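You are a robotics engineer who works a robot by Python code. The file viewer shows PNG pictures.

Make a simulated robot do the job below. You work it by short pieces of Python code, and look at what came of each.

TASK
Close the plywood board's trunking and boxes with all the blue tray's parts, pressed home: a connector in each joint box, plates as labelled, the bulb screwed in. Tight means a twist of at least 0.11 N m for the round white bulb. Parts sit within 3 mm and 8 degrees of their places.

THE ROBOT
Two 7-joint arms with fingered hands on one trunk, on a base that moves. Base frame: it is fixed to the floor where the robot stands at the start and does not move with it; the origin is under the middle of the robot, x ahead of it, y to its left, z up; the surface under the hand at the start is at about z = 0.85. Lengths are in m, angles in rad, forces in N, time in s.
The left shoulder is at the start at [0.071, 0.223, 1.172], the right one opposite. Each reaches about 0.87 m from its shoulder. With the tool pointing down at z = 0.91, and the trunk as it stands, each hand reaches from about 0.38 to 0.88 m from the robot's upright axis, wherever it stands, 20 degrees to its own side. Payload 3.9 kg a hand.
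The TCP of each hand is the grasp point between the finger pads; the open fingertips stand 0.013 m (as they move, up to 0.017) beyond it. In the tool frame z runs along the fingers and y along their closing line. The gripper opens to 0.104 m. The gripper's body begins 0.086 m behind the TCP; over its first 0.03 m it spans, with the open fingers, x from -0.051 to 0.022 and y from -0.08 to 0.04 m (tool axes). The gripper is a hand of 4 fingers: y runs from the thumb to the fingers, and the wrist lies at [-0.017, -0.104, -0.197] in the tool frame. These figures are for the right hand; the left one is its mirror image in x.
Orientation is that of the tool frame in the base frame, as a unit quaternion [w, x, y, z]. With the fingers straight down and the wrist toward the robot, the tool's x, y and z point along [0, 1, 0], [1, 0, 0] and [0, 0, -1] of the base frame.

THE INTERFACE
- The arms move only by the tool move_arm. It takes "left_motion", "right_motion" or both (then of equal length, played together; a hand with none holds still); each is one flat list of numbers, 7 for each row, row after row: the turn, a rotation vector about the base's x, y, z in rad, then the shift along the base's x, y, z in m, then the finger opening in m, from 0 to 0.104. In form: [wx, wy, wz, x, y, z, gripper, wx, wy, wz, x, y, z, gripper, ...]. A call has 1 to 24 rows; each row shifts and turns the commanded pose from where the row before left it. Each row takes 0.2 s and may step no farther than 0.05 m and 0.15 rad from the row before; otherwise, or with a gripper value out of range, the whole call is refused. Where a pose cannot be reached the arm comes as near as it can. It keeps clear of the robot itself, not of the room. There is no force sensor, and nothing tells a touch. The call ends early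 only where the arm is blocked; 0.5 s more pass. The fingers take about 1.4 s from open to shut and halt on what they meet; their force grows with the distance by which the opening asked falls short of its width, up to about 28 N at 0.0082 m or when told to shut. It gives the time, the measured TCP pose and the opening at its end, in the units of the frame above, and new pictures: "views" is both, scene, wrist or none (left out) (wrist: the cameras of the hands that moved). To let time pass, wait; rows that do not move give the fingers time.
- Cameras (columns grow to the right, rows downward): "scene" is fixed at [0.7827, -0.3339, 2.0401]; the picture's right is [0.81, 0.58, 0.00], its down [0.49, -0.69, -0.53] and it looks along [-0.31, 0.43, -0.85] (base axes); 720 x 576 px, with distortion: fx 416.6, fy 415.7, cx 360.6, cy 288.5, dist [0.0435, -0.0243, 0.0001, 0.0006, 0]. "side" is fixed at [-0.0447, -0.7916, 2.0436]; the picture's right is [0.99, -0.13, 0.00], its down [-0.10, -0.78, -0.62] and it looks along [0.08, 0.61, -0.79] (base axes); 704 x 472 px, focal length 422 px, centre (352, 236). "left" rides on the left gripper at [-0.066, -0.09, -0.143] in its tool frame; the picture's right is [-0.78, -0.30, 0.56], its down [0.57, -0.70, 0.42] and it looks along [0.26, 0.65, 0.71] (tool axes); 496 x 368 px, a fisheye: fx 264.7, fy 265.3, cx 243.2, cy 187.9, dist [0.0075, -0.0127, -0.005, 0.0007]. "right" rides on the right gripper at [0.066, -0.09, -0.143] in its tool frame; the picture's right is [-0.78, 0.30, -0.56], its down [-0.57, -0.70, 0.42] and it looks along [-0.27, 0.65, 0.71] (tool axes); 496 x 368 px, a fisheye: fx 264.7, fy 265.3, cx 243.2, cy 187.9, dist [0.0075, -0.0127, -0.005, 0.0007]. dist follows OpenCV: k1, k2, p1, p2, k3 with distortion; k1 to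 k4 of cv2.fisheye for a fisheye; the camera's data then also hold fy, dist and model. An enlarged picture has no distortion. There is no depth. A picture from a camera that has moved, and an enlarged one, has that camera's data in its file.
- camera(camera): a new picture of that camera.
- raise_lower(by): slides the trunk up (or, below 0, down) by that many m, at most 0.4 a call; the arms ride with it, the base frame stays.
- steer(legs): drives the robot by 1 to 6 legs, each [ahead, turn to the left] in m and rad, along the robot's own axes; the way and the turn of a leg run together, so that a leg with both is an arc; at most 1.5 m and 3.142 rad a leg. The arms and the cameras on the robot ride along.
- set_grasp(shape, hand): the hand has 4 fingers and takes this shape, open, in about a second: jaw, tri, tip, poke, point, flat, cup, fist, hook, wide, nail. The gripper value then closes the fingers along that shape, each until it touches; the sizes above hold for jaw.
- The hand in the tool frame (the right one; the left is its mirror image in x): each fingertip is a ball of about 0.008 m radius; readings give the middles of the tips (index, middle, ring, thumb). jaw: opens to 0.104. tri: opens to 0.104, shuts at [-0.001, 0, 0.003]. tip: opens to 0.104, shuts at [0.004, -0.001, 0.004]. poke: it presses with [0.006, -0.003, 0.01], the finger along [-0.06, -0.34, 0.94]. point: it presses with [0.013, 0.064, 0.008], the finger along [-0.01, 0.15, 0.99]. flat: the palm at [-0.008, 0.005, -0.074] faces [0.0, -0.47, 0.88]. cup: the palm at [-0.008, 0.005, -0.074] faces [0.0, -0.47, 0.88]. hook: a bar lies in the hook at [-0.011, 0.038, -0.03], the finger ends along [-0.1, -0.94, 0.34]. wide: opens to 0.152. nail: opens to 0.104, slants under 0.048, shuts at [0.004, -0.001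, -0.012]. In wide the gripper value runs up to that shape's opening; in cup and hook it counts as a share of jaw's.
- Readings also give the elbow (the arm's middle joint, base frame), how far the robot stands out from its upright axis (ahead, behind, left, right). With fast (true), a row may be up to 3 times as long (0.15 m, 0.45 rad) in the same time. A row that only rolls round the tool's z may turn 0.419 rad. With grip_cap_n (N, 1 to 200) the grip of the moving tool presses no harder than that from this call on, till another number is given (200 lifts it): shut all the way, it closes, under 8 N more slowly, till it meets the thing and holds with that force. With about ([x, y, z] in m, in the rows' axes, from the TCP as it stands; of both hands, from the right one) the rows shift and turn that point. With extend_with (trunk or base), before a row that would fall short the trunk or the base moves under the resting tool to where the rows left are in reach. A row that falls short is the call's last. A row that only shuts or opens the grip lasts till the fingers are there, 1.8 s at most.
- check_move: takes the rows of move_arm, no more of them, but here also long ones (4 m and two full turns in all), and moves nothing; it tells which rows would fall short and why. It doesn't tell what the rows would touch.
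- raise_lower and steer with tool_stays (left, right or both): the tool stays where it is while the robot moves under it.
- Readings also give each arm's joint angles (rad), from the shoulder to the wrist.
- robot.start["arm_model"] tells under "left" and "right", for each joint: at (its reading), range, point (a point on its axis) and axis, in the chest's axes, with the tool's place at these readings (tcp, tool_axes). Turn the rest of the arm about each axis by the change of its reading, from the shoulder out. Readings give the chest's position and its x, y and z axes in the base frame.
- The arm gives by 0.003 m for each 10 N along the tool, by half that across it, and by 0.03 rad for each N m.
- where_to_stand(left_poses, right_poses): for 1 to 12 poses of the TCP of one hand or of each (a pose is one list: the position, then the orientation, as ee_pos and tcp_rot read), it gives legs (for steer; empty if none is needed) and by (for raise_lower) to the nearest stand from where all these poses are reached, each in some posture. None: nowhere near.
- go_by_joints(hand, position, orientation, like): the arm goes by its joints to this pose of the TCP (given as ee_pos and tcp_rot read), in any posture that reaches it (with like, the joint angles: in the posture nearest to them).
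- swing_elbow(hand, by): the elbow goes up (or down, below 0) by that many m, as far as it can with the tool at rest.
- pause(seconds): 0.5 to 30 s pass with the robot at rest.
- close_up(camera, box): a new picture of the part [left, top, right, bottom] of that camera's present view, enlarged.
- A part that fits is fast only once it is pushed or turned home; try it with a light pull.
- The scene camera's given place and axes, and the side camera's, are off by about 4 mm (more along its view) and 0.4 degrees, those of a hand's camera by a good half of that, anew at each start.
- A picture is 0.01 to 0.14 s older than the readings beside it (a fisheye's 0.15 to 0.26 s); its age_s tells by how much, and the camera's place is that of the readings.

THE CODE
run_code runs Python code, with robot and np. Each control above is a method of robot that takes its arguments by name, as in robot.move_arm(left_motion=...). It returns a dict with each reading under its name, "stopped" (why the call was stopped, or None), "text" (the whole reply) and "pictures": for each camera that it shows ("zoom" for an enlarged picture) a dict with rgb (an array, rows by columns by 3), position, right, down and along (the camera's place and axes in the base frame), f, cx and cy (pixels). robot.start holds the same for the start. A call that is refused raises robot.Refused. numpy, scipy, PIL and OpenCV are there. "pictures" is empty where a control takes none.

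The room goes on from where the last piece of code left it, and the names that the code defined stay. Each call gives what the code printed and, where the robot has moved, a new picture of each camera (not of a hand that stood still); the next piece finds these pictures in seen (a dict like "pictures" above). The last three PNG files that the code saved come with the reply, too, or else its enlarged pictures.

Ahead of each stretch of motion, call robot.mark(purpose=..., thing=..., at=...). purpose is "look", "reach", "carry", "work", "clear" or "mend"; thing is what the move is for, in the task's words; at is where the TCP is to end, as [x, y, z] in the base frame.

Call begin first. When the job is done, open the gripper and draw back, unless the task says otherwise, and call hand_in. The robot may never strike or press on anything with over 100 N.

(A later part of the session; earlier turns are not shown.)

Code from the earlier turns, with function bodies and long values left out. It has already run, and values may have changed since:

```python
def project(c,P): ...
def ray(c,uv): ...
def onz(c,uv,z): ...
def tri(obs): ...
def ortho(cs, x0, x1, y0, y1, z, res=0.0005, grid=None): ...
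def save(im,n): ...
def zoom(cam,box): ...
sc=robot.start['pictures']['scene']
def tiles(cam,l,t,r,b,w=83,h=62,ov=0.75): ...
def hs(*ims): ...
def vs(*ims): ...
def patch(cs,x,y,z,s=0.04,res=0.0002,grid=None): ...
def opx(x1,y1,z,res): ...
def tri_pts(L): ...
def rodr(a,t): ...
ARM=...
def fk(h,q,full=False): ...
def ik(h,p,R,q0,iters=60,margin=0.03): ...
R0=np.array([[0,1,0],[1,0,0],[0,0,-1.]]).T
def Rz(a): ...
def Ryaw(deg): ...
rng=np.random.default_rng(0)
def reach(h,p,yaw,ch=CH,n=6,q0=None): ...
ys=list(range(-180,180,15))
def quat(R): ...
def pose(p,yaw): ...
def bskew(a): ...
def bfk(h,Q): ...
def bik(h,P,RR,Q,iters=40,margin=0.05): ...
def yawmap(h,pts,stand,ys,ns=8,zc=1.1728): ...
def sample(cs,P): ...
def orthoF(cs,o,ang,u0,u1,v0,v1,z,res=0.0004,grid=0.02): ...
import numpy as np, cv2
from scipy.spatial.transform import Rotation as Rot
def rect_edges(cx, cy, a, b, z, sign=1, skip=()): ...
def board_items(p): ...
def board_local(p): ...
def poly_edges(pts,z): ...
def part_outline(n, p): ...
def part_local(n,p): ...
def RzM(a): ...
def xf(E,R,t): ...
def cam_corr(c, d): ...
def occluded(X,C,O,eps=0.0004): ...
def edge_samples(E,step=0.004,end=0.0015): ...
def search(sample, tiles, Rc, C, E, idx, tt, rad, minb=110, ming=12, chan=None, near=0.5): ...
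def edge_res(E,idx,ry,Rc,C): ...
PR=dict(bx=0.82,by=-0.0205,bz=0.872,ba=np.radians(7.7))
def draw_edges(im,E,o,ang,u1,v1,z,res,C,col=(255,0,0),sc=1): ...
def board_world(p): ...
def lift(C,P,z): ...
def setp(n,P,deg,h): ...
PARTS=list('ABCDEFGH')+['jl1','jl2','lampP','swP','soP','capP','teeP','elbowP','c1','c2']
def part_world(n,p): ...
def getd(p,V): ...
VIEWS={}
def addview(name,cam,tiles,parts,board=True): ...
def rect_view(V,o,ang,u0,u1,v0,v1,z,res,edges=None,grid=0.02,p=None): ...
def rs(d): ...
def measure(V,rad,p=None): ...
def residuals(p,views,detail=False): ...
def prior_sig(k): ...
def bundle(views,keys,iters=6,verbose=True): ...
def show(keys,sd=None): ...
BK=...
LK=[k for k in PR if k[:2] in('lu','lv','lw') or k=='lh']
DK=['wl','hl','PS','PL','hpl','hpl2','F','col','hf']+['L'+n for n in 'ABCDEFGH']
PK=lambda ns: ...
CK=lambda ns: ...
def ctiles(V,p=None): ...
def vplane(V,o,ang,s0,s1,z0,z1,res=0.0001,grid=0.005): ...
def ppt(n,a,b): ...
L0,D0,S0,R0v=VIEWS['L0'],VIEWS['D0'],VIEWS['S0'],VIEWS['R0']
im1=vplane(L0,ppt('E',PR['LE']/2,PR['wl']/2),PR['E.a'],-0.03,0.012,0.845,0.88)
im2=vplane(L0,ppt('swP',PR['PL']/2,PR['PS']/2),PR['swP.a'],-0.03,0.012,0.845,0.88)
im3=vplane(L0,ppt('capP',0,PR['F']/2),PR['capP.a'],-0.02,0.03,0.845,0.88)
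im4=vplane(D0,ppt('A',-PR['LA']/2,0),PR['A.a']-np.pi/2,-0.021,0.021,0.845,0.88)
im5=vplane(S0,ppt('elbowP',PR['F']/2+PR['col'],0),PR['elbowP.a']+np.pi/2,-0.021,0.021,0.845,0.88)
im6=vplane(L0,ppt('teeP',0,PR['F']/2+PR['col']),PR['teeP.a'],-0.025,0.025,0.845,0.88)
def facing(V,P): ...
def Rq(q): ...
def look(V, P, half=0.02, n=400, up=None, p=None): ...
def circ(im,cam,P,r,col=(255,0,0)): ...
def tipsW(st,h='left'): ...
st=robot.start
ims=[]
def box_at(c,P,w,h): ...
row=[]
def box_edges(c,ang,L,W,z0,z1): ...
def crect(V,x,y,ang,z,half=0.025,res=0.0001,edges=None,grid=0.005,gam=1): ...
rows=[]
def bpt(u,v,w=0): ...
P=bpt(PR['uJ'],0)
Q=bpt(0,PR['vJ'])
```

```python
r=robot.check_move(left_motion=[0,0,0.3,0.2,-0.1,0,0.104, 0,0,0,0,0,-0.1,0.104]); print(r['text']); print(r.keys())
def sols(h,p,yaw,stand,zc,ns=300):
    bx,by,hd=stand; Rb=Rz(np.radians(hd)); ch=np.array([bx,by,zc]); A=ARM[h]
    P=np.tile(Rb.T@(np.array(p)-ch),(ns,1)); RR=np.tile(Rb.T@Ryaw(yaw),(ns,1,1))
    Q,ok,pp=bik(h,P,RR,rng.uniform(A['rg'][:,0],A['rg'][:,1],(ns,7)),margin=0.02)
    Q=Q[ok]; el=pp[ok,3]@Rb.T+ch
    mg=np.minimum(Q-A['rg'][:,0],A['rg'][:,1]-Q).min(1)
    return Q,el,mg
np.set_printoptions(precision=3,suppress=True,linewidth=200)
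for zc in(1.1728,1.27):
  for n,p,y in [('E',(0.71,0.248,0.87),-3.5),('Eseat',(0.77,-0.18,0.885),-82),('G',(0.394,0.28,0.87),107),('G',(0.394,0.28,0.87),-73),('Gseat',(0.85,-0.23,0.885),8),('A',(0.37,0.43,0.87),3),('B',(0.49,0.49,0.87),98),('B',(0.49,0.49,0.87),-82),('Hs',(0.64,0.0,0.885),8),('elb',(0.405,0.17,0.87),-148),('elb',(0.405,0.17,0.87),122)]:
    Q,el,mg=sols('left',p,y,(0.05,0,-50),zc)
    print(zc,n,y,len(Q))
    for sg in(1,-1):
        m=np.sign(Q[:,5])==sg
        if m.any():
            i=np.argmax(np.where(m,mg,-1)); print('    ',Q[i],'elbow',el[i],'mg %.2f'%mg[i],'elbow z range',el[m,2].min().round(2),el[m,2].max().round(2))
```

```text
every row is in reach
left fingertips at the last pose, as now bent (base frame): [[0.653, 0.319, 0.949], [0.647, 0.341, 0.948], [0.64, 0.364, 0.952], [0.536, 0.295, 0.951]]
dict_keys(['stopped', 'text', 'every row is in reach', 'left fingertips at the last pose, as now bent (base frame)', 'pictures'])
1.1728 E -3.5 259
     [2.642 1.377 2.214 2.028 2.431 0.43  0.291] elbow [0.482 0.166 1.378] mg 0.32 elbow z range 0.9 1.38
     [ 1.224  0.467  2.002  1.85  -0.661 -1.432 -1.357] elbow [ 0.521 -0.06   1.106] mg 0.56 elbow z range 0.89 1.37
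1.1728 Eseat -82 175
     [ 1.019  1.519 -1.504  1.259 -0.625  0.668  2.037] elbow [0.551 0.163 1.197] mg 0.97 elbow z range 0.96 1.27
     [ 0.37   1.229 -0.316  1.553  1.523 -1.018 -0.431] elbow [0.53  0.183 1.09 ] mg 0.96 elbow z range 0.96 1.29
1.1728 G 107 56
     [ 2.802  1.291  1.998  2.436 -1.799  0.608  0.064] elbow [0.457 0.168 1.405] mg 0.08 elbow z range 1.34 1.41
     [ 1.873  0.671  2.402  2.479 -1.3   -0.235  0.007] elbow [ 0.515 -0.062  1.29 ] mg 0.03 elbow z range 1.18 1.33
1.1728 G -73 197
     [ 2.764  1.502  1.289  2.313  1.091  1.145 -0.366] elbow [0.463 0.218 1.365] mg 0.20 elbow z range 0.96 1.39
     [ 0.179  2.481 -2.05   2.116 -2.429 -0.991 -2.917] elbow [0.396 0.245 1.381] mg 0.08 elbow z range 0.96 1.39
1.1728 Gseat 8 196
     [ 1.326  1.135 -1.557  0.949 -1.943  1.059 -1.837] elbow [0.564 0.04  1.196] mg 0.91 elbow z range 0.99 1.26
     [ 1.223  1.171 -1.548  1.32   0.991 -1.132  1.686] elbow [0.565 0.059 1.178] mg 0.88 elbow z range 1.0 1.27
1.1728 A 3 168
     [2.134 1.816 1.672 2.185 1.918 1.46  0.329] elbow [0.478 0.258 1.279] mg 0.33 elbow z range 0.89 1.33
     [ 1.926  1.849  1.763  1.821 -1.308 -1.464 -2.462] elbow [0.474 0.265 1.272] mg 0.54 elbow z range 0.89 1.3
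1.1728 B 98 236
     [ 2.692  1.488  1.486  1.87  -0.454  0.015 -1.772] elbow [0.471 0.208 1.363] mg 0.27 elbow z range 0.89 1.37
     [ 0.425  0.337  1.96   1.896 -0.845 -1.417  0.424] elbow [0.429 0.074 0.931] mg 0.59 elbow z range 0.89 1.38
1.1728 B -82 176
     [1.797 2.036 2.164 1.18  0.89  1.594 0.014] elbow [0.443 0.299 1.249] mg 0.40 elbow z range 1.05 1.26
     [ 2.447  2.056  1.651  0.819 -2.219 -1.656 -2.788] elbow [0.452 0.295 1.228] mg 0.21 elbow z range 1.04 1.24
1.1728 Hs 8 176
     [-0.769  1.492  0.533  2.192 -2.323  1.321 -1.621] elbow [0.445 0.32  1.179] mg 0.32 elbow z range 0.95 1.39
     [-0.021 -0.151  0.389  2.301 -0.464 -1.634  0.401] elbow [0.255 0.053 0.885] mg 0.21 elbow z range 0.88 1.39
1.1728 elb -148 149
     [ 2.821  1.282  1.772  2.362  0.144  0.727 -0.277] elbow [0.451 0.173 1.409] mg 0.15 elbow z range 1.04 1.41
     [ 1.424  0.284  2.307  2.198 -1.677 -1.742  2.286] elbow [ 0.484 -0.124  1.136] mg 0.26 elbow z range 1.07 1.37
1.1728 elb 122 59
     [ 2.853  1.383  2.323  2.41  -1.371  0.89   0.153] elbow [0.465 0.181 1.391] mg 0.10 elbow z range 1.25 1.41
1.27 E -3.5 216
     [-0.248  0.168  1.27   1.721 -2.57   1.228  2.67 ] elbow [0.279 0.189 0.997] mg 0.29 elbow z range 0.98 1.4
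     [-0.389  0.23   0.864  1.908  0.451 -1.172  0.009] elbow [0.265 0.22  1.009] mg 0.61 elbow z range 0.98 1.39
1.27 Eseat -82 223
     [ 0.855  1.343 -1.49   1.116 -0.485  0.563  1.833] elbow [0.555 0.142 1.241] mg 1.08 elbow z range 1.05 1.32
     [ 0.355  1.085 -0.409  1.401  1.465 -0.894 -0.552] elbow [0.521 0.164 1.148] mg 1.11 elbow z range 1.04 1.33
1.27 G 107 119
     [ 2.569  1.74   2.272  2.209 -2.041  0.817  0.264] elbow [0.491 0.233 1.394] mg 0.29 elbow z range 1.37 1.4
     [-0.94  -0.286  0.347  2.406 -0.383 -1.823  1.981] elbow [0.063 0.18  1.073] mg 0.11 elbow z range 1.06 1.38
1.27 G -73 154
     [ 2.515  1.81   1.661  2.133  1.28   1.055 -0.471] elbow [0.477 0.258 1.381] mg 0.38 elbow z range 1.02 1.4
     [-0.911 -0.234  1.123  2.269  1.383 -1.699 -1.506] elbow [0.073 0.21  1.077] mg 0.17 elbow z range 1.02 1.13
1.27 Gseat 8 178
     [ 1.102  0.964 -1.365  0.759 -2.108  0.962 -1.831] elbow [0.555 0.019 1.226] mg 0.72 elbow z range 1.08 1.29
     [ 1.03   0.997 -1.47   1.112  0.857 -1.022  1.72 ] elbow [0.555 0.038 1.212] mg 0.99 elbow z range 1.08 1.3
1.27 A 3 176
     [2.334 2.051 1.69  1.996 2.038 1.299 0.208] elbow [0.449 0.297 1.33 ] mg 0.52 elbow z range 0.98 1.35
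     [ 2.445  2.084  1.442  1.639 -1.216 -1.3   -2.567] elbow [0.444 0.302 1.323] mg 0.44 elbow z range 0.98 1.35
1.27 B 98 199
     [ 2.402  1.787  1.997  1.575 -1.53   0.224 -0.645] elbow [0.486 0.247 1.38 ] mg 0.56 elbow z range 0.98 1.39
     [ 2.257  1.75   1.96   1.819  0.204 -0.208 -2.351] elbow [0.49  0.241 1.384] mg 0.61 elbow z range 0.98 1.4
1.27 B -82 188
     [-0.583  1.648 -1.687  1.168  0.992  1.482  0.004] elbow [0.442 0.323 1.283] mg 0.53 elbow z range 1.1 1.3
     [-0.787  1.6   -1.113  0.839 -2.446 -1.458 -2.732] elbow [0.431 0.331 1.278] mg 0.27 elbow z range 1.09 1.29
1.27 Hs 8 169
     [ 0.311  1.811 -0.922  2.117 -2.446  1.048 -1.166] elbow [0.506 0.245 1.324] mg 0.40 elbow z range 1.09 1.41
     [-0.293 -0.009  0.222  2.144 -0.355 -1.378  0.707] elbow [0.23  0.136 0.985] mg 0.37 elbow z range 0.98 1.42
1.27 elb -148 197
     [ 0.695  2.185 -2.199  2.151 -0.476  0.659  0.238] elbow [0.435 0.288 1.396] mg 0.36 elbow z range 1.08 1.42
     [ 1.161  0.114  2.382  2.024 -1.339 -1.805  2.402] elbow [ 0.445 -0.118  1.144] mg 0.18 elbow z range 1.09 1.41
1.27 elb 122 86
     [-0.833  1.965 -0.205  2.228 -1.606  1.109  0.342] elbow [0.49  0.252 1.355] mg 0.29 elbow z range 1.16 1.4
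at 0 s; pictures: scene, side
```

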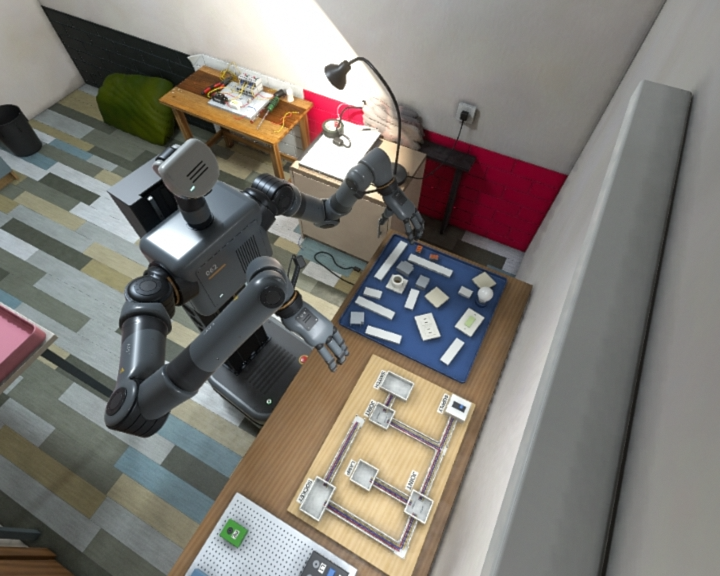

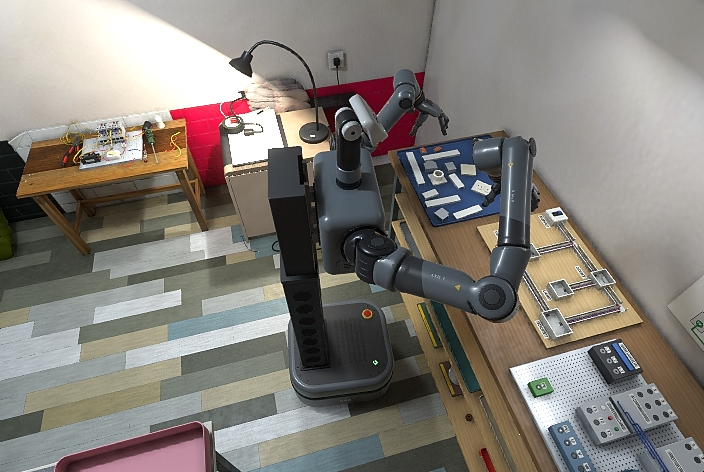

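```python
pts={'conn':(0.42,0.52,0.87),'A':(0.37,0.43,0.87),'elbP':(0.405,0.17,0.87),'C':(0.432,0.237,0.87),'G':(0.394,0.28,0.87),'D':(0.54,0.18,0.87),'cap':(0.508,0.405,0.87),'tee':(0.43,0.42,0.87),'H':(0.642,0.462,0.87),'bulb':(0.70,0.46,0.93),'jl2':(0.673,0.533,0.87),'swP':(0.706,0.367,0.87),'capS':(0.60,-0.09,0.885),'teeS':(0.823,-0.02,0.885),'J2':(0.843,-0.173,0.89),'elbS':(0.857,-0.272,0.885),'Aseat':(0.758,-0.285,0.885),'lamp':(0.695,-0.193,0.95),'sock':(0.632,-0.303,0.9)}
yawmap('left',pts,(0.039,-0.019,-52),ys,ns=14,zc=1.2728)
```

```text
(0.039, -0.019, -52) left
         -180 -165 -150 -135 -120 -105  -90  -75  -60  -45  -30  -15    0   15   30   45   60   75   90  105  120  135  150  165
   conn     X    X    X    X    X    X    X    X    X    X    X    X    X    X    X    X    X    X    X    X    X    X    X    X
      A     X    X    X    X    X    X    X    X    X    X    X    X    X    X    X    X    X    X    X    X    X    X    X    X
   elbP     X    X    X    X    X    X    X    X    X    X    .    .    .    .    .    .    X    X    X    X    X    X    X    X
      C     X    X    X    X    X    X    X    X    X    X    X    X    X    X    X    X    X    X    X    X    X    X    X    X
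      G     X    X    X    X    X    X    X    X    X    X    X    X    X    X    X    X    X    X    X    X    X    X    X    X
      D     X    X    X    X    X    X    X    X    X    X    X    X    X    X    X    X    X    X    X    X    X    X    X    X
    cap     X    X    X    X    X    X    X    X    X    X    X    X    X    X    X    X    X    X    X    X    X    X    X    X
    tee     X    X    X    X    X    X    X    X    X    X    X    X    X    X    X    X    X    X    X    X    X    X    X    X
      H     .    .    .    .    .    .    .    .    X    X    X    X    X    X    X    X    X    X    X    X    X    X    X    X
   bulb     .    .    .    .    .    .    .    .    .    X    X    X    X    X    X    X    X    X    X    X    X    X    X    .
    jl2     .    .    .    .    .    .    .    .    .    .    .    X    X    X    X    X    X    X    X    X    X    .    .    .
    swP     .    .    .    .    .    .    .    X    X    X    X    X    X    X    X    X    X    X    X    X    X    X    X    X
   capS     X    X    X    X    X    X    X    X    X    X    X    X    X    X    X    X    X    X    X    X    X    X    X    X
   teeS     .    .    .    .    .    X    X    X    X    X    X    X    X    X    X    X    X    X    X    X    .    .    .    .
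     J2     .    .    .    .    .    .    X    X    X    X    X    X    X    X    X    X    X    .    .    .    .    .    .    .
   elbS     .    .    .    .    .    .    .    .    X    X    X    X    X    X    X    .    .    .    .    .    .    .    .    .
  Aseat     .    .    .    .    X    X    X    X    X    X    X    X    X    X    X    X    X    .    .    .    .    .    .    .
   lamp     X    X    X    X    X    X    X    X    X    X    X    X    X    X    X    X    X    X    X    X    X    X    X    X
   sock     X    X    X    X    X    X    X    X    X    X    X    X    X    X    X    X    X    X    X    X    X    X    X    X
at 0 s; pictures: none, as the robot has not moved
```

```python
src3=r'''
ST=robot.start; LOG=[]
def upd(r):
    global ST
    ST=r; LOG.append({k:v for k,v in r.items() if k not in('pictures',)})
    if r.get('stopped'): print('STOPPED:',r['stopped'])
    return r
def tcp(): return np.array(ST['left_ee_pos'])
def trot(): return Rq(ST['left_tcp_rot'])
def tyaw(R=None):
    R=trot() if R is None else R
    return np.degrees(np.arctan2(R[1,1],R[0,1]))
def stat():
    R=trot(); tilt=Rot.from_matrix(R@Ryaw(tyaw()).T).as_rotvec()
    print('t %.1f tcp'%ST['time'],(tcp()*1e3).round(1),'yaw %.2f'%tyaw(),'tilt',np.degrees(tilt[:2]).round(2),'gap %.1f'%(ST['left_finger_gap']*1e3),'q',np.round(ST['left_joint angles'],2),'elbow',np.round(ST['left_elbow'],2),'chest z %.3f'%ST['chest position'][2])
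def tips(): print('tips',(np.array(ST['left_fingertips'])*1e3).round(1).tolist())
'''
exec(src3)
robot.mark(purpose='reach',thing='stand from which the tray and the whole board are in reach',at=[0.607,-0.07,1.152])
r=upd(robot.raise_lower(by=0.10)); stat()
r=upd(robot.steer(legs=[[0.045,-0.91]])); print(r['text']); stat()
```

```text
t 1.8 tcp [ 394.6  413.3 1150.8] yaw 0.00 tilt [0.08 0.08] gap 103.6 q [ 0.04  0.63  0.64  2.48  0.93 -2.01  0.2 ] elbow [0.11 0.41 1.05] chest z 1.271
time: 5.2
left_ee_pos: [0.6053, -0.0846, 1.1526]
left_tcp_rot: [0.0, 0.948, 0.319, 0.0]
left_finger_gap: 0.1036
left_shape: jaw
left_fingertips: [[-0.0123, 0.0587, 0.0029], [0.0113, 0.0599, 0.0041], [0.0351, 0.0603, 0.0002], [-0.0007, -0.0602, 0.0021]]
left_joint angles: [0.042, 0.635, 0.642, 2.485, 0.934, -2.011, 0.201]
left_elbow: [0.4261, 0.1427, 1.0477]
right_ee_pos: [0.2797, -0.441, 1.2775]
right_tcp_rot: [0.0, 0.948, 0.318, 0.0]
right_finger_gap: 0.1037
right_shape: jaw
right_fingertips: [[0.0122, 0.0592, 0.003], [-0.011, 0.0601, 0.0041], [-0.0351, 0.0602, -0.0001], [0.0003, -0.0605, 0.0007]]
right_joint angles: [1.513, 1.072, -0.764, 1.927, -1.824, 1.766, -2.047]
right_elbow: [-0.0816, -0.5084, 1.3523]
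trunk travel left (down, up): [-0.723, 0.217]
robot x, y, heading: [0.0427, -0.0198, -0.925]
stands out: [0.559, 0.238, 0.484, 0.466]
chest position: [0.038, -0.0204, 1.2706]
chest axes: [[0.6049, -0.7963, -0.0002], [0.7963, 0.6049, -0.0002], [0.0003, 0.0, 1.0]]
t 5.2 tcp [ 605.3  -84.6 1152.6] yaw -52.80 tilt [0. 0.] gap 103.6 q [ 0.04  0.64  0.64  2.48  0.93 -2.01  0.2 ] elbow [0.43 0.14 1.05] chest z 1.271
at 5 s; pictures: scene, right, left, side
```

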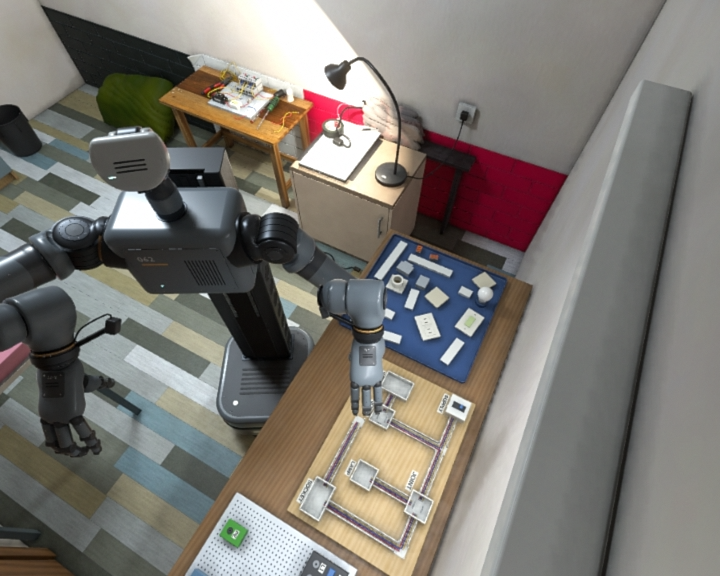

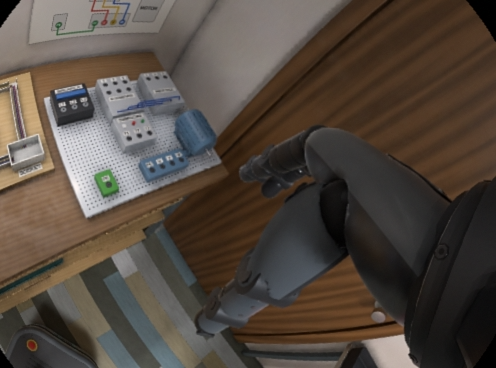

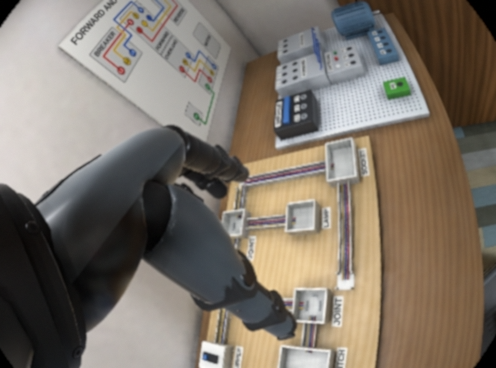

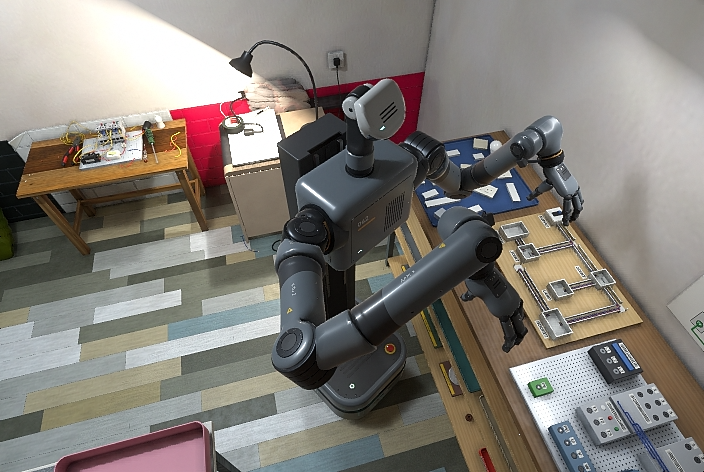

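```python
src4=r'''
def prior_sig(k):
    a,_,b=k.partition('.')
    if b in list('012345'):
        i=int(b)
        if a in('scene','side'): return [0.007,0.007,0.007,0.004,0.004,0.012][i]
        if a in('left','right'): return [0.004,0.004,0.004,0.0022,0.0022,0.004][i]
        return [0.0015,0.0015,0.0015,0.0009,0.0009,0.0009][i]
    return None
def cover(cam,pts,pad=6):
    c=robot.camera(camera=cam)['pictures'][cam]; H,W=c['rgb'].shape[:2]
    w,h={'left':(84,62),'right':(84,62),'scene':(120,96),'side':(117,78)}[cam]
    pts=np.array(pts); pts=pts[(pts-c['position'])@c['along']>0.02]
    uv=project(c,pts); uv=uv[(uv[:,0]>1)&(uv[:,0]<W-1)&(uv[:,1]>1)&(uv[:,1]<H-1)]
    T=[c]; left=np.ones(len(uv),bool)
    while left.any() and len(T)<45:
        u=uv[left]; i=np.argmin(u[:,0]); l=u[i,0]-pad
        m=(u[:,0]<l+w-pad)&(np.abs(u[:,1]-u[i,1])<h-2*pad); t=u[m,1].min()-pad
        if t+h-pad<u[i,1]: t=u[i,1]-h/2
        l=int(np.clip(l,0,W-w)); t=int(np.clip(t,0,H-h))
        T.append(zoom(cam,[l,t,l+w,t+h]))
        ins=(uv[:,0]>=l+pad-1-(l==0)*pad)&(uv[:,0]<=l+w-pad+1+(l==W-w)*pad)&(uv[:,1]>=t+pad-1-(t==0)*pad)&(uv[:,1]<=t+h-pad+1+(t==H-h)*pad)
        j=np.where(left)[0][i]; left&=~ins; left[j]=False
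    return T[1:]+T[:1]
def edge_pts(E,step=0.006):
    P=[]
    for e in E:
        n=max(2,int(np.linalg.norm(e[1]-e[0])/step)+1); P+=list(e[0]+np.linspace(0,1,n)[:,None]*(e[1]-e[0]))
    return np.array(P)
def board_pts():
    E,T,O=board_world(PR); return edge_pts(E[np.array(T)!='board'])
def blob(P,r,z=0.0,step=0.008):
    g=np.arange(-r,r+1e-9,step); return np.array([[P[0]+a,P[1]+b,P[2]+c] for a in g for b in g for c in ({0,z})])
def fitview(V,rads=(0.003,0.0015,0.0008),verbose=True):
    for rad in rads:
        measure(V,rad); sd=bundle([V],CK([V['name']]),iters=6,verbose=False)
    r=np.concatenate(list(residuals(PR,[V],True).values()))
    if verbose: print(V['name'],len(r),'med %.3f'%(1e3*np.median(np.abs(r))),'d',(1e3*np.array([PR[k] for k in CK([V['name']])])).round(2))
'''
exec(src4)
V=addview('L1','left',cover('left',board_pts()),[]); V['st']=ST; print(len(V['tiles']))
fitview(V)
save(rect_view(V,(PR['bx'],PR['by']),PR['ba'],-0.30,0.08,-0.34,0.18,0.89,0.0004,board_world(PR)[0]),'a.png')
print(V['tiles'][0]['position'],tcp()+trot()@[-0.066,-0.09,-0.143])
```

```text
12
L1 976 med 0.039 d [-0.2   0.14 -0.39 -0.67  1.6   0.39]
[ 0.496 -0.052  1.294] [ 0.498 -0.053  1.296]
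at 5 s; pictures: a.png
```

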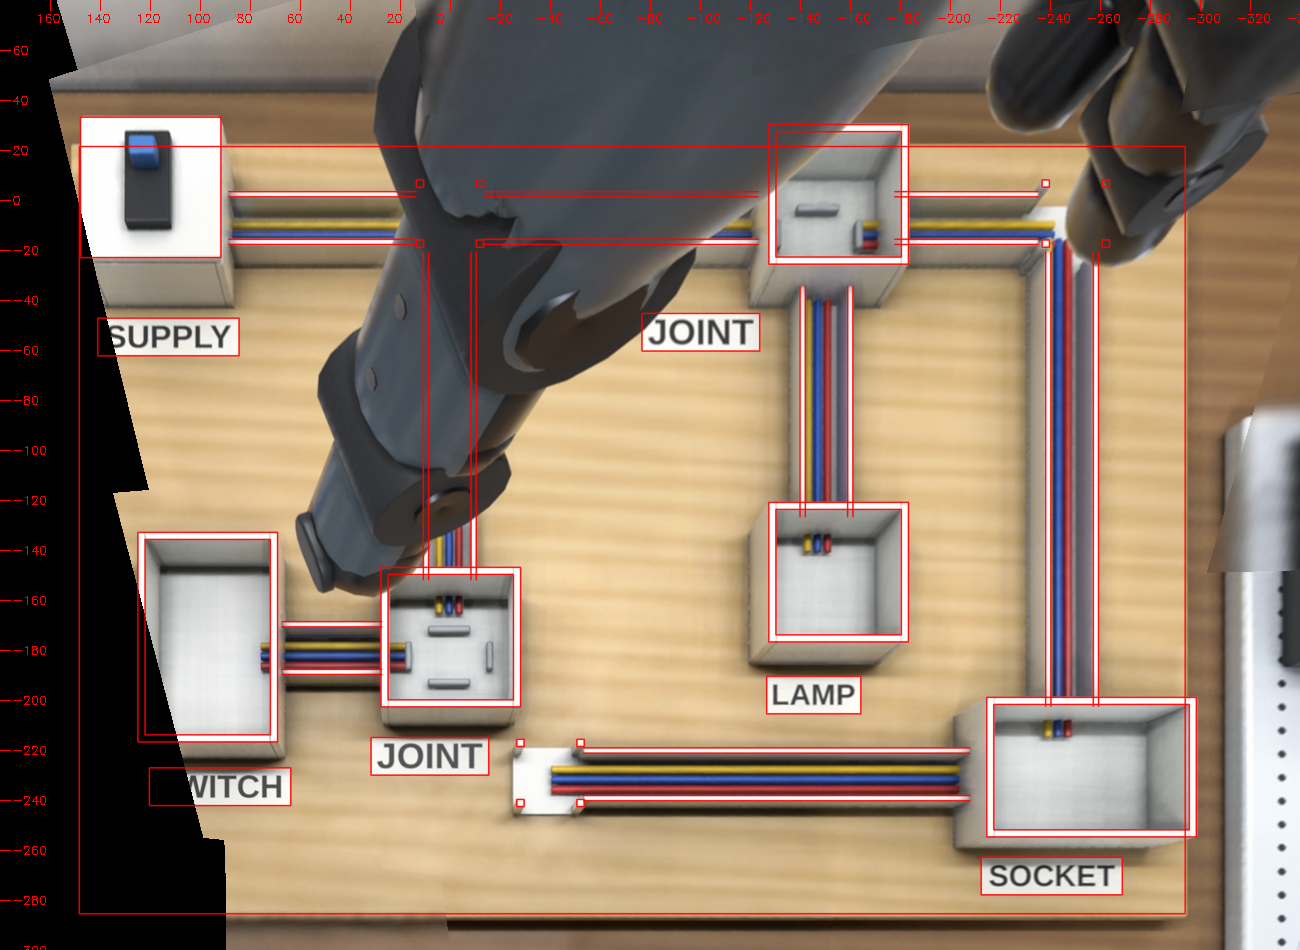

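```python
np.set_printoptions(precision=4,suppress=True,linewidth=200)
def rel(st,c):
    R=Rq(st['left_tcp_rot']); return (R.T@(c['position']-st['left_ee_pos'])*1e3).round(2),(R.T@np.stack([c['right'],c['down'],c['along']],1)).round(4).tolist()
print(rel(robot.start,robot.start['pictures']['left']))
print(rel(ST,seen['left'])); print(rel(ST,VIEWS['L1']['tiles'][0]))
r=robot.camera(camera='left'); print(r.keys(), r['text']); print(rel(ST,r['pictures']['left']))
r=robot.check_move(left_motion=[0,0,0,0,0,0,0.104]); print(r['text'])
print(tipsW(ST))
for st in [robot.start]+LOG:
    p,R=fk('left',st['left_joint angles']); Rc=np.array(st['chest axes']).T
    print((np.array(st['chest position'])+Rc@p-st['left_ee_pos'])*1e3, st['robot x, y, heading'],st['chest position'])
```

```text
(array([ -67.8 ,  -89.7 , -142.92]), [[-0.7767, 0.5722, 0.2633], [-0.2981, -0.7022, 0.6467], [0.555, 0.4237, 0.7159]])
(array([ -67.34,  -92.4 , -141.8 ]), [[-0.7756, 0.5731, 0.2645], [-0.2972, -0.7013, 0.648], [0.5568, 0.424, 0.7142]])
(array([ -67.34,  -92.4 , -141.8 ]), [[-0.7756, 0.5731, 0.2645], [-0.2972, -0.7013, 0.648], [0.5568, 0.424, 0.7142]])
dict_keys(['stopped', 'text', 'taken', 'pictures']) taken
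(array([ -67.34,  -92.4 , -141.8 ]), [[-0.7756, 0.5731, 0.2645], [-0.2972, -0.7013, 0.648], [0.5568, 0.424, 0.7142]])
every row is in reach
left fingertips at the last pose, as now bent (base frame): [[0.631, -0.137, 1.15], [0.65, -0.124, 1.149], [0.669, -0.11, 1.153], [0.569, -0.035, 1.152]]
[[ 0.631  -0.1388  1.1497]
 [ 0.6505 -0.1255  1.1485]
 [ 0.6697 -0.1114  1.1524]
 [ 0.5683 -0.0371  1.1505]]
[ 1.6656 -1.2404  1.5098] [0.0001, 0.0001, 0.002] [0.0008, 0.0006, 1.1728]
[0.5494 0.0757 0.9408] [0.0001, 0.0001, 0.002] [0.0017, 0.0009, 1.2706]
[-1.3512  0.0373 -0.0903] [0.0427, -0.0198, -0.925] [0.038, -0.0204, 1.2706]
at 5 s; pictures: scene, side
```

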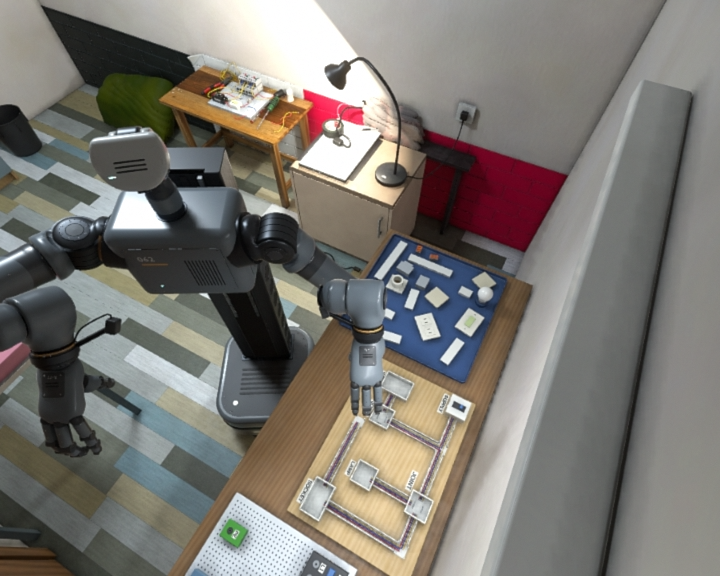

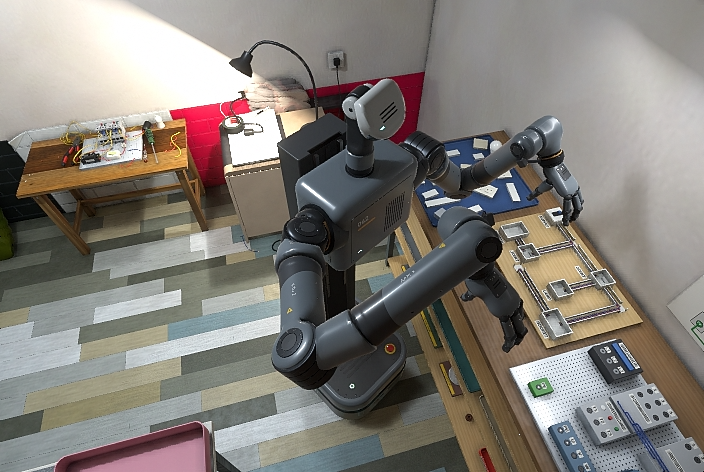

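```python
src5=r'''
from scipy.spatial.transform import Slerp
MP=np.array([-0.066,-0.09,-0.143]); MR=Rot.from_matrix(np.array([[-0.7762,0.5727,0.2639],[-0.2976,-0.7017,0.6473],[0.5559,0.4238,0.7150]])).as_matrix()
def path_rows(wps,p0=None,R_0=None,g0=None,vmax=0.045,wmax=0.14,blend=True):
    # wps: list of (pos, yaw_deg or R, gap[, max step]); yaw given unwrapped; smooth, corner-blended rows
    p0=CMD['p'] if p0 is None else p0; R_0=CMD['R'] if R_0 is None else R_0; g0=CMD['g'] if g0 is None else g0
    y0=tyaw(R_0); y0+=360*round((CMD['yaw']-y0)/360)
    def tl(R,y): return Rot.from_matrix(Rz(-np.radians(y))@R@R0.T).as_rotvec()
    K=[np.r_[p0,np.radians(y0),tl(R_0,y0),g0]]; T=[0]
    for w in wps:
        y=w[1] if np.isscalar(w[1]) else w[1][0]; t=np.zeros(3) if np.isscalar(w[1]) else np.array(w[1][1])
        k=np.r_[w[0],np.radians(y),t,w[2]]; d=k-K[-1]; v=w[3] if len(w)>3 else vmax
        T.append(T[-1]+max(np.linalg.norm(d[:3])/v,(abs(d[3])+np.linalg.norm(d[4:7]))/wmax,abs(d[7])/0.014,0.3)); K.append(k)
    K=np.array(K); T=np.array(T); pad=0.6 if (blend and T[-1]>1.5) else 0.0
    n=int(np.ceil(T[-1]+2*pad-1e-6)); ts=np.linspace(-pad,T[-1]+pad,n+1)
    S=np.array([np.mean([[np.interp(t+e,T,K[:,j]) for j in range(8)] for e in np.linspace(-pad,pad,9)],0) for t in ts])
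    Rs=[Rz(s[3])@Rot.from_rotvec(s[4:7]).as_matrix()@R0 for s in S]; Rs[0]=R_0
    rows=[list(Rot.from_matrix(Rs[i+1]@Rs[i].T).as_rotvec())+list(S[i+1,:3]-S[i,:3])+[float(np.clip(S[i+1,7],0,0.104))] for i in range(n)]
    return rows,S[-1],Rs[-1]
def flat(rows): return [float(v) for r in rows for v in r]
def chk(wps,**k):
    rows,_,_=path_rows(wps,**k)
    if len(rows)>24:
        rr=[]
        for i in range(0,len(rows),2):
            g=rows[i:i+2]; R=np.eye(3)
            for r in g: R=Rot.from_rotvec(r[:3]).as_matrix()@R
            rr.append(list(Rot.from_matrix(R).as_rotvec())+list(np.sum([r[3:6] for r in g],0))+[g[-1][6]])
        rows=rr
    t=robot.check_move(left_motion=flat(rows))['text']
    ok=t.startswith('every row is in reach')
    if not ok: print(t)
    return ok
def send(rows,**kw):
    for i in range(0,len(rows),24):
        part=rows[i:i+24]
        r=upd(robot.move_arm(left_motion=flat(part),**kw))
        for w in part:
            R=Rot.from_rotvec(w[:3]).as_matrix(); y0=tyaw(CMD['R']); CMD['R']=R@CMD['R']; CMD['p']=CMD['p']+np.array(w[3:6]); CMD['g']=w[6]
            CMD['yaw']+=(tyaw(CMD['R'])-y0+180)%360-180
        DEV.append(tcp()-CMD['p'])
        if r.get('stopped') or 'short' in r['text']: print(r['text']); raise RuntimeError('move ended early')
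    return r
def go(wps,check=True,cap=None,**k):
    if check and not chk(wps,**k): raise RuntimeError('not in reach')
    rows,_,_=path_rows(wps,**k)
    r=send(rows,**({} if cap is None else dict(grip_cap_n=cap))); stat(); print('   read-cmd',(DEV[-1]*1e3).round(1),'dyaw %.2f'%((tyaw()-CMD['yaw']+180)%360-180))
    return r
def grip(g,cap=None):
    r=send([[0,0,0,0,0,0,g]],**({} if cap is None else dict(grip_cap_n=cap))); stat(); tips(); return r
def lview(name,pts,parts=(),board=True):
    T=cover('left',pts); B=CMD['R']@MR; C=CMD['p']+CMD['R']@MP
    rep=T[0]['position'].copy()
    T=[dict(c,position=C,right=B[:,0],down=B[:,1],along=B[:,2]) for c in T]
    V=addview(name,'left',T,parts,board); V['cmd']=(CMD['p'].copy(),CMD['R'].copy()); V['st']={k:v for k,v in ST.items() if k!='pictures'}; V['rep']=rep
    return V
def true_tcp(V):
    # the hand's pose as seen: commanded pose moved by this view's own correction
    Rc,C=cam_corr(V['tiles'][0],getd(PR,V)); dm=np.array([PR['left.%d'%i] for i in range(6)])
    Rm,Cm=cam_corr(V['tiles'][0],dm); Rd=Rc@Rm.T; p,R=V['cmd']
    return C+Rd@(p-Cm),Rd@R
'''
exec(src5)
CMD=dict(p=np.array([0.6048,-0.0832,1.1528]),R=Ryaw(-52.8),g=0.104,yaw=-52.8); DEV=[]
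pE=ppt('E',0,0); yE=np.degrees(PR['E.a'])-90
robot.mark(purpose='reach',thing='93 mm trunking lid',at=[pE[0],pE[1],0.87])
r=upd(robot.set_grasp(shape='tri',hand='left')); stat(); tips()
go([((pE[0],pE[1],0.93),yE,0.045)]); tips()
print(robot.check_move(left_motion=[0,0,0,0,0,0,0.045])['text']); print(tipsW(dict(ST,left_ee_pos=CMD['p'])))
```

```text
t 6.1 tcp [ 605.   -84.6 1152.8] yaw -52.80 tilt [0. 0.] gap 103.7 q [ 0.04  0.64  0.64  2.48  0.93 -2.01  0.2 ] elbow [0.43 0.14 1.05] chest z 1.271
tips [[-12.3, 58.7, 2.9], [11.3, 59.9, 4.1], [30.0, -7.3, -49.0], [-0.7, -60.2, 2.1]]
t 8.8 tcp [709.6 250.2 930.2] yaw -3.56 tilt [0. 0.] gap 44.8 q [-0.52  0.37  0.96  1.96  0.62 -1.24  0.08] elbow [0.27 0.24 1.04] chest z 1.270
   read-cmd [-0.7  1.7  0.2] dyaw -0.04
tips [[-9.0, 28.7, 3.0], [11.5, 28.8, 3.0], [29.3, -7.1, -55.3], [0.2, -30.6, 2.8]]
every row is in reach
left fingertips at the last pose, as now bent (base frame): [[0.739, 0.238, 0.926], [0.74, 0.258, 0.927], [0.705, 0.279, 0.985], [0.68, 0.25, 0.927]]
[[0.7384 0.2377 0.927 ]
 [0.7398 0.2581 0.927 ]
 [0.7051 0.2781 0.9853]
 [0.6798 0.2506 0.9272]]
at 9 s; pictures: scene, left, side
```

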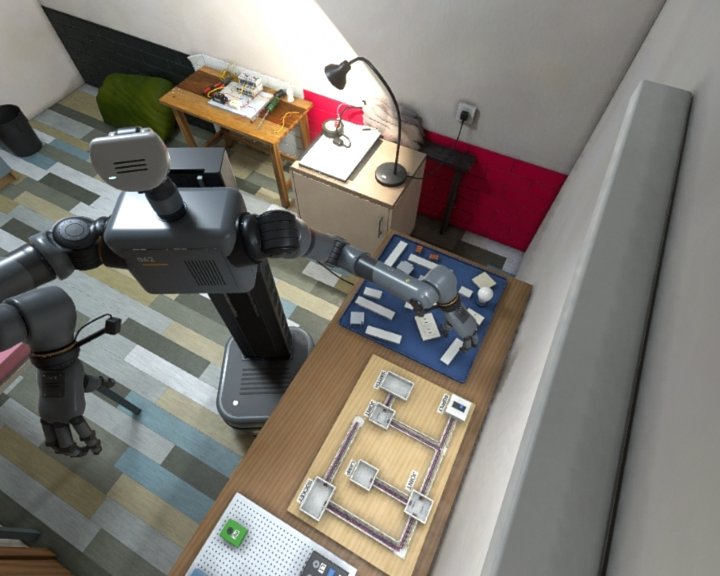

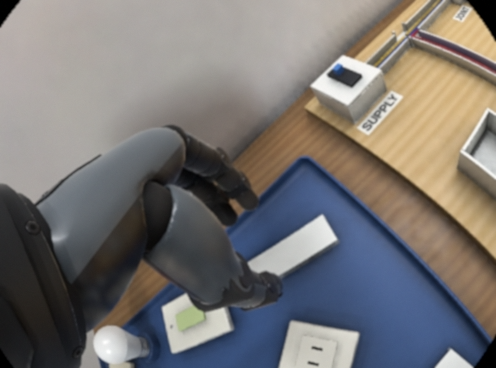

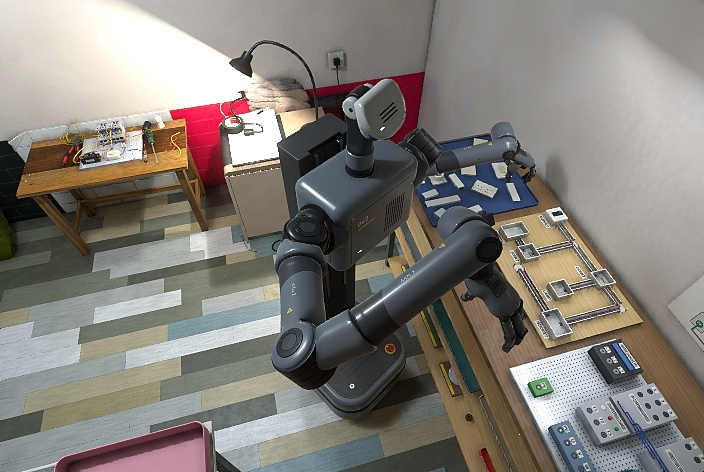

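```python
TRAY=list(PARTS)
def tray_pts(ns=None): return np.concatenate([edge_pts(part_world(n,PR)) for n in (ns or TRAY)])
def tips_at(p,R,st=None): return p+np.array((st or ST)['left_fingertips'])@R.T
def rebase(V,p,R):
    B=R@MR; C=p+R@MP
    V['tiles']=[dict(c,position=C,right=B[:,0],down=B[:,1],along=B[:,2]) for c in V['tiles']]; V['cmd']=(p.copy(),R.copy())
rebase(VIEWS['L1'],np.array([0.6048,-0.0832,1.1528]),Ryaw(-52.8)); fitview(VIEWS['L1'])
Tp=tips_at(CMD['p'],CMD['R'])
V=lview('L2',np.concatenate([board_pts(),tray_pts(),Tp]),['E','swP','soP','D']); fitview(V)
VV=[VIEWS[k] for k in('S0','D0','L0','R0','L1','L2')]
def allfit(VV,rads=(0.001,)):
    for rad in rads:
        for V in VV: measure(V,rad)
        ps=sorted({n for V in VV for n in V['parts']})
        sd=bundle(VV,BK+LK+DK+PK(ps)+CK(['scene','side','left','right']+[V['name'] for V in VV if V['cam'] in('left','right')]),iters=6)
    return sd
sd=allfit(VV); show(BK,sd); show(DK,sd); show(CK(['left','L0','L1','L2']),sd); show(PK(['E']),sd)
def fixview(cam,pts):
    return dict(name='tmp',cam=cam,tiles=cover(cam,pts),parts=[],board=False,hide=[])
p,R=true_tcp(V); print(p-CMD['p']); Tp=tips_at(p,R)
ims=[]
for W in (V,fixview('scene',blob(p,0.05,0.05)),fixview('side',blob(p,0.05,0.05))):
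    im,cam=look(W,p+[0,0,0.005],0.055,660)
    for Q in Tp[[0,1,3]]: circ(im,cam,Q,0.008)
    ims.append((255*(im/255)**0.7).astype(np.uint8))
save(hs(*ims),'a.png')
```

```text
L1 976 med 0.041 d [ 0.17 -0.63 -0.06  1.65  1.81  0.32]
L2 256 med 0.114 d [-2.23  1.56 -3.84 -0.49  2.04 -1.78]
{'S0': (1795, 0.041), 'D0': (1350, 0.042), 'L0': (934, 0.054), 'R0': (848, 0.039), 'L1': (978, 0.038), 'L2': (273, 0.112)}
bx 825.68(1.61); by -21.11(1.29); bz 865.70(1.97); ba 7.73(0.10); S 55.67(0.13); SL 83.60(0.20); P 27.53(0.14); uJ -176.59(0.41); vJ -154.71(0.36); uL -150.67(0.35); vSw 96.92(0.23); uS -228.42(0.53); vE -255.59(0.60); vSu 118.79(0.28); vC -41.06(0.14); t 2.83(0.03); hb 25.80(0.09); hc 13.74(0.08); wc 21.71(0.06); tc 2.16(0.03); hs 29.22(0.12); Ss 55.48(0.15); q 2.98(0.09); hp 16.09(0.12)
wl 27.49(0.08); hl 8.36(1.97); PS 57.57(0.17); PL 85.44(0.28); hpl 11.36(1.98); hpl2 11.09(1.97); F 33.63(0.13); col 8.09(0.10); hf 17.11(1.96); LA 185.39(0.49); LB 157.56(0.44); LC 133.41(0.36); LD 111.52(0.32); LE 93.55(0.29); LF 75.68(0.26); LG 57.63(0.23); LH 39.85(0.36)
left.0 -0.36(1.26); left.1 -0.71(1.15); left.2 -1.69(1.45); left.3 -1.91(1.22); left.4 -0.82(1.17); left.5 -0.44(1.64); L0.0 0.47(0.91); L0.1 -0.40(0.95); L0.2 1.17(0.87); L0.3 -0.60(0.65); L0.4 -0.69(0.71); L0.5 0.03(0.64); L1.0 0.93(0.92); L1.1 -0.82(0.95); L1.2 0.97(0.88); L1.3 0.78(0.69); L1.4 0.08(0.76); L1.5 0.75(0.66); L2.0 -1.45(0.94); L2.1 1.12(1.05); L2.2 -2.38(0.90); L2.3 -0.50(0.61); L2.4 0.46(0.60); L2.5 -0.80(0.67)
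E.x 712.81(1.45); E.y 248.74(1.21); E.a 86.46(0.20)
[-0.001   0.0004  0.0004]
at 9 s; pictures: a.png
```

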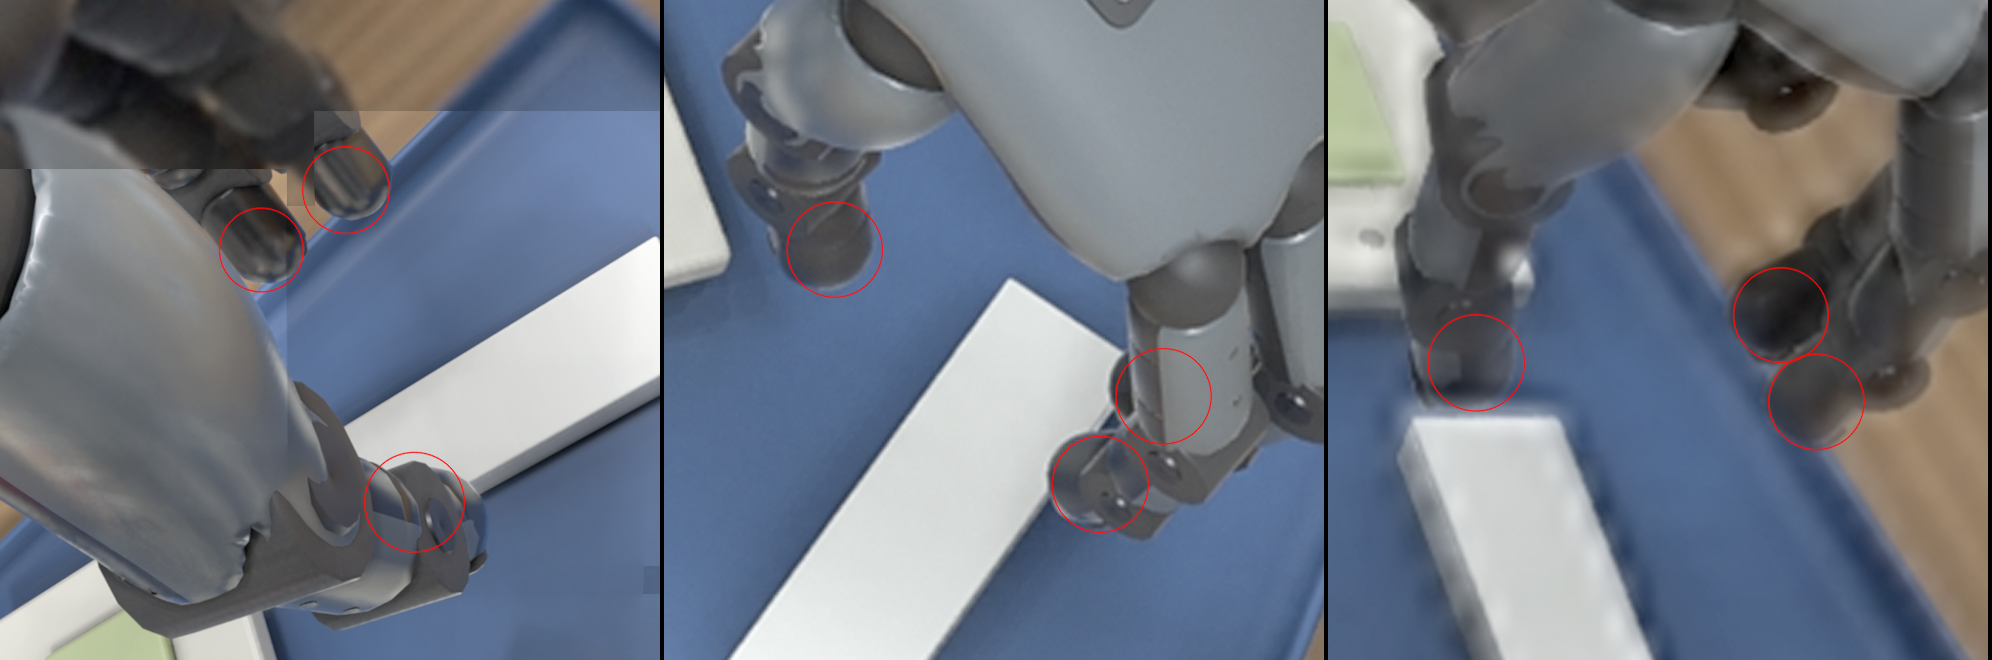

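```python
dz=PR['hl']-0.010; PR['tz']+=dz
for k in('hl','hpl','hpl2','hf'): PR[k]-=dz
DK=['tz' if k=='hl' else k for k in DK]; show(DK)
pE=ppt('E',0,0); yE=np.degrees(PR['E.a'])-90
tgt=np.array([pE[0]+0.001,pE[1],PR['tz']+0.0118])
go([(tgt+[0,0,0.015],yE,0.04),(tgt,yE,0.04,0.01)]); tips()
ims=[]
Tp=tips_at(CMD['p'],CMD['R']); p=CMD['p']
V=lview('L3',np.concatenate([board_pts(),tray_pts(),blob(p,0.03)]),['E','swP','soP']); fitview(V)
p,R=true_tcp(V); print(p-CMD['p']); Tp=tips_at(p,R)
for W in (V,fixview('scene',blob(p,0.05,0.05)),fixview('side',blob(p,0.05,0.05))):
    im,cam=look(W,p+[0,0,0.0],0.045,660)
    for Q in Tp[[0,1,3]]: circ(im,cam,Q,0.008)
    ims.append((255*(im/255)**0.7).astype(np.uint8))
save(hs(*ims),'a.png')
```

```text
wl 27.49; tz 856.06; PS 57.57; PL 85.44; hpl 13.00; hpl2 12.73; F 33.63; col 8.09; hf 18.76; LA 185.39; LB 157.56; LC 133.41; LD 111.52; LE 93.55; LF 75.68; LG 57.63; LH 39.85
t 9.9 tcp [713.6 249.5 868.2] yaw -3.56 tilt [0.08 0.08] gap 40.5 q [-0.49  0.32  0.89  1.82  0.57 -1.1   0.03] elbow [0.26 0.23 1.03] chest z 1.270
   read-cmd [-0.2  0.8  0.3] dyaw -0.02
tips [[-8.6, 28.1, 3.8], [10.9, 28.5, 3.2], [29.3, -6.8, -54.1], [0.4, -29.3, 2.9]]
L3 437 med 0.116 d [-0.28  0.69  3.95 -1.92  0.09 -2.25]
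[-0.0009  0.0011  0.0026]
at 10 s; pictures: scene, left, side, a.png
```

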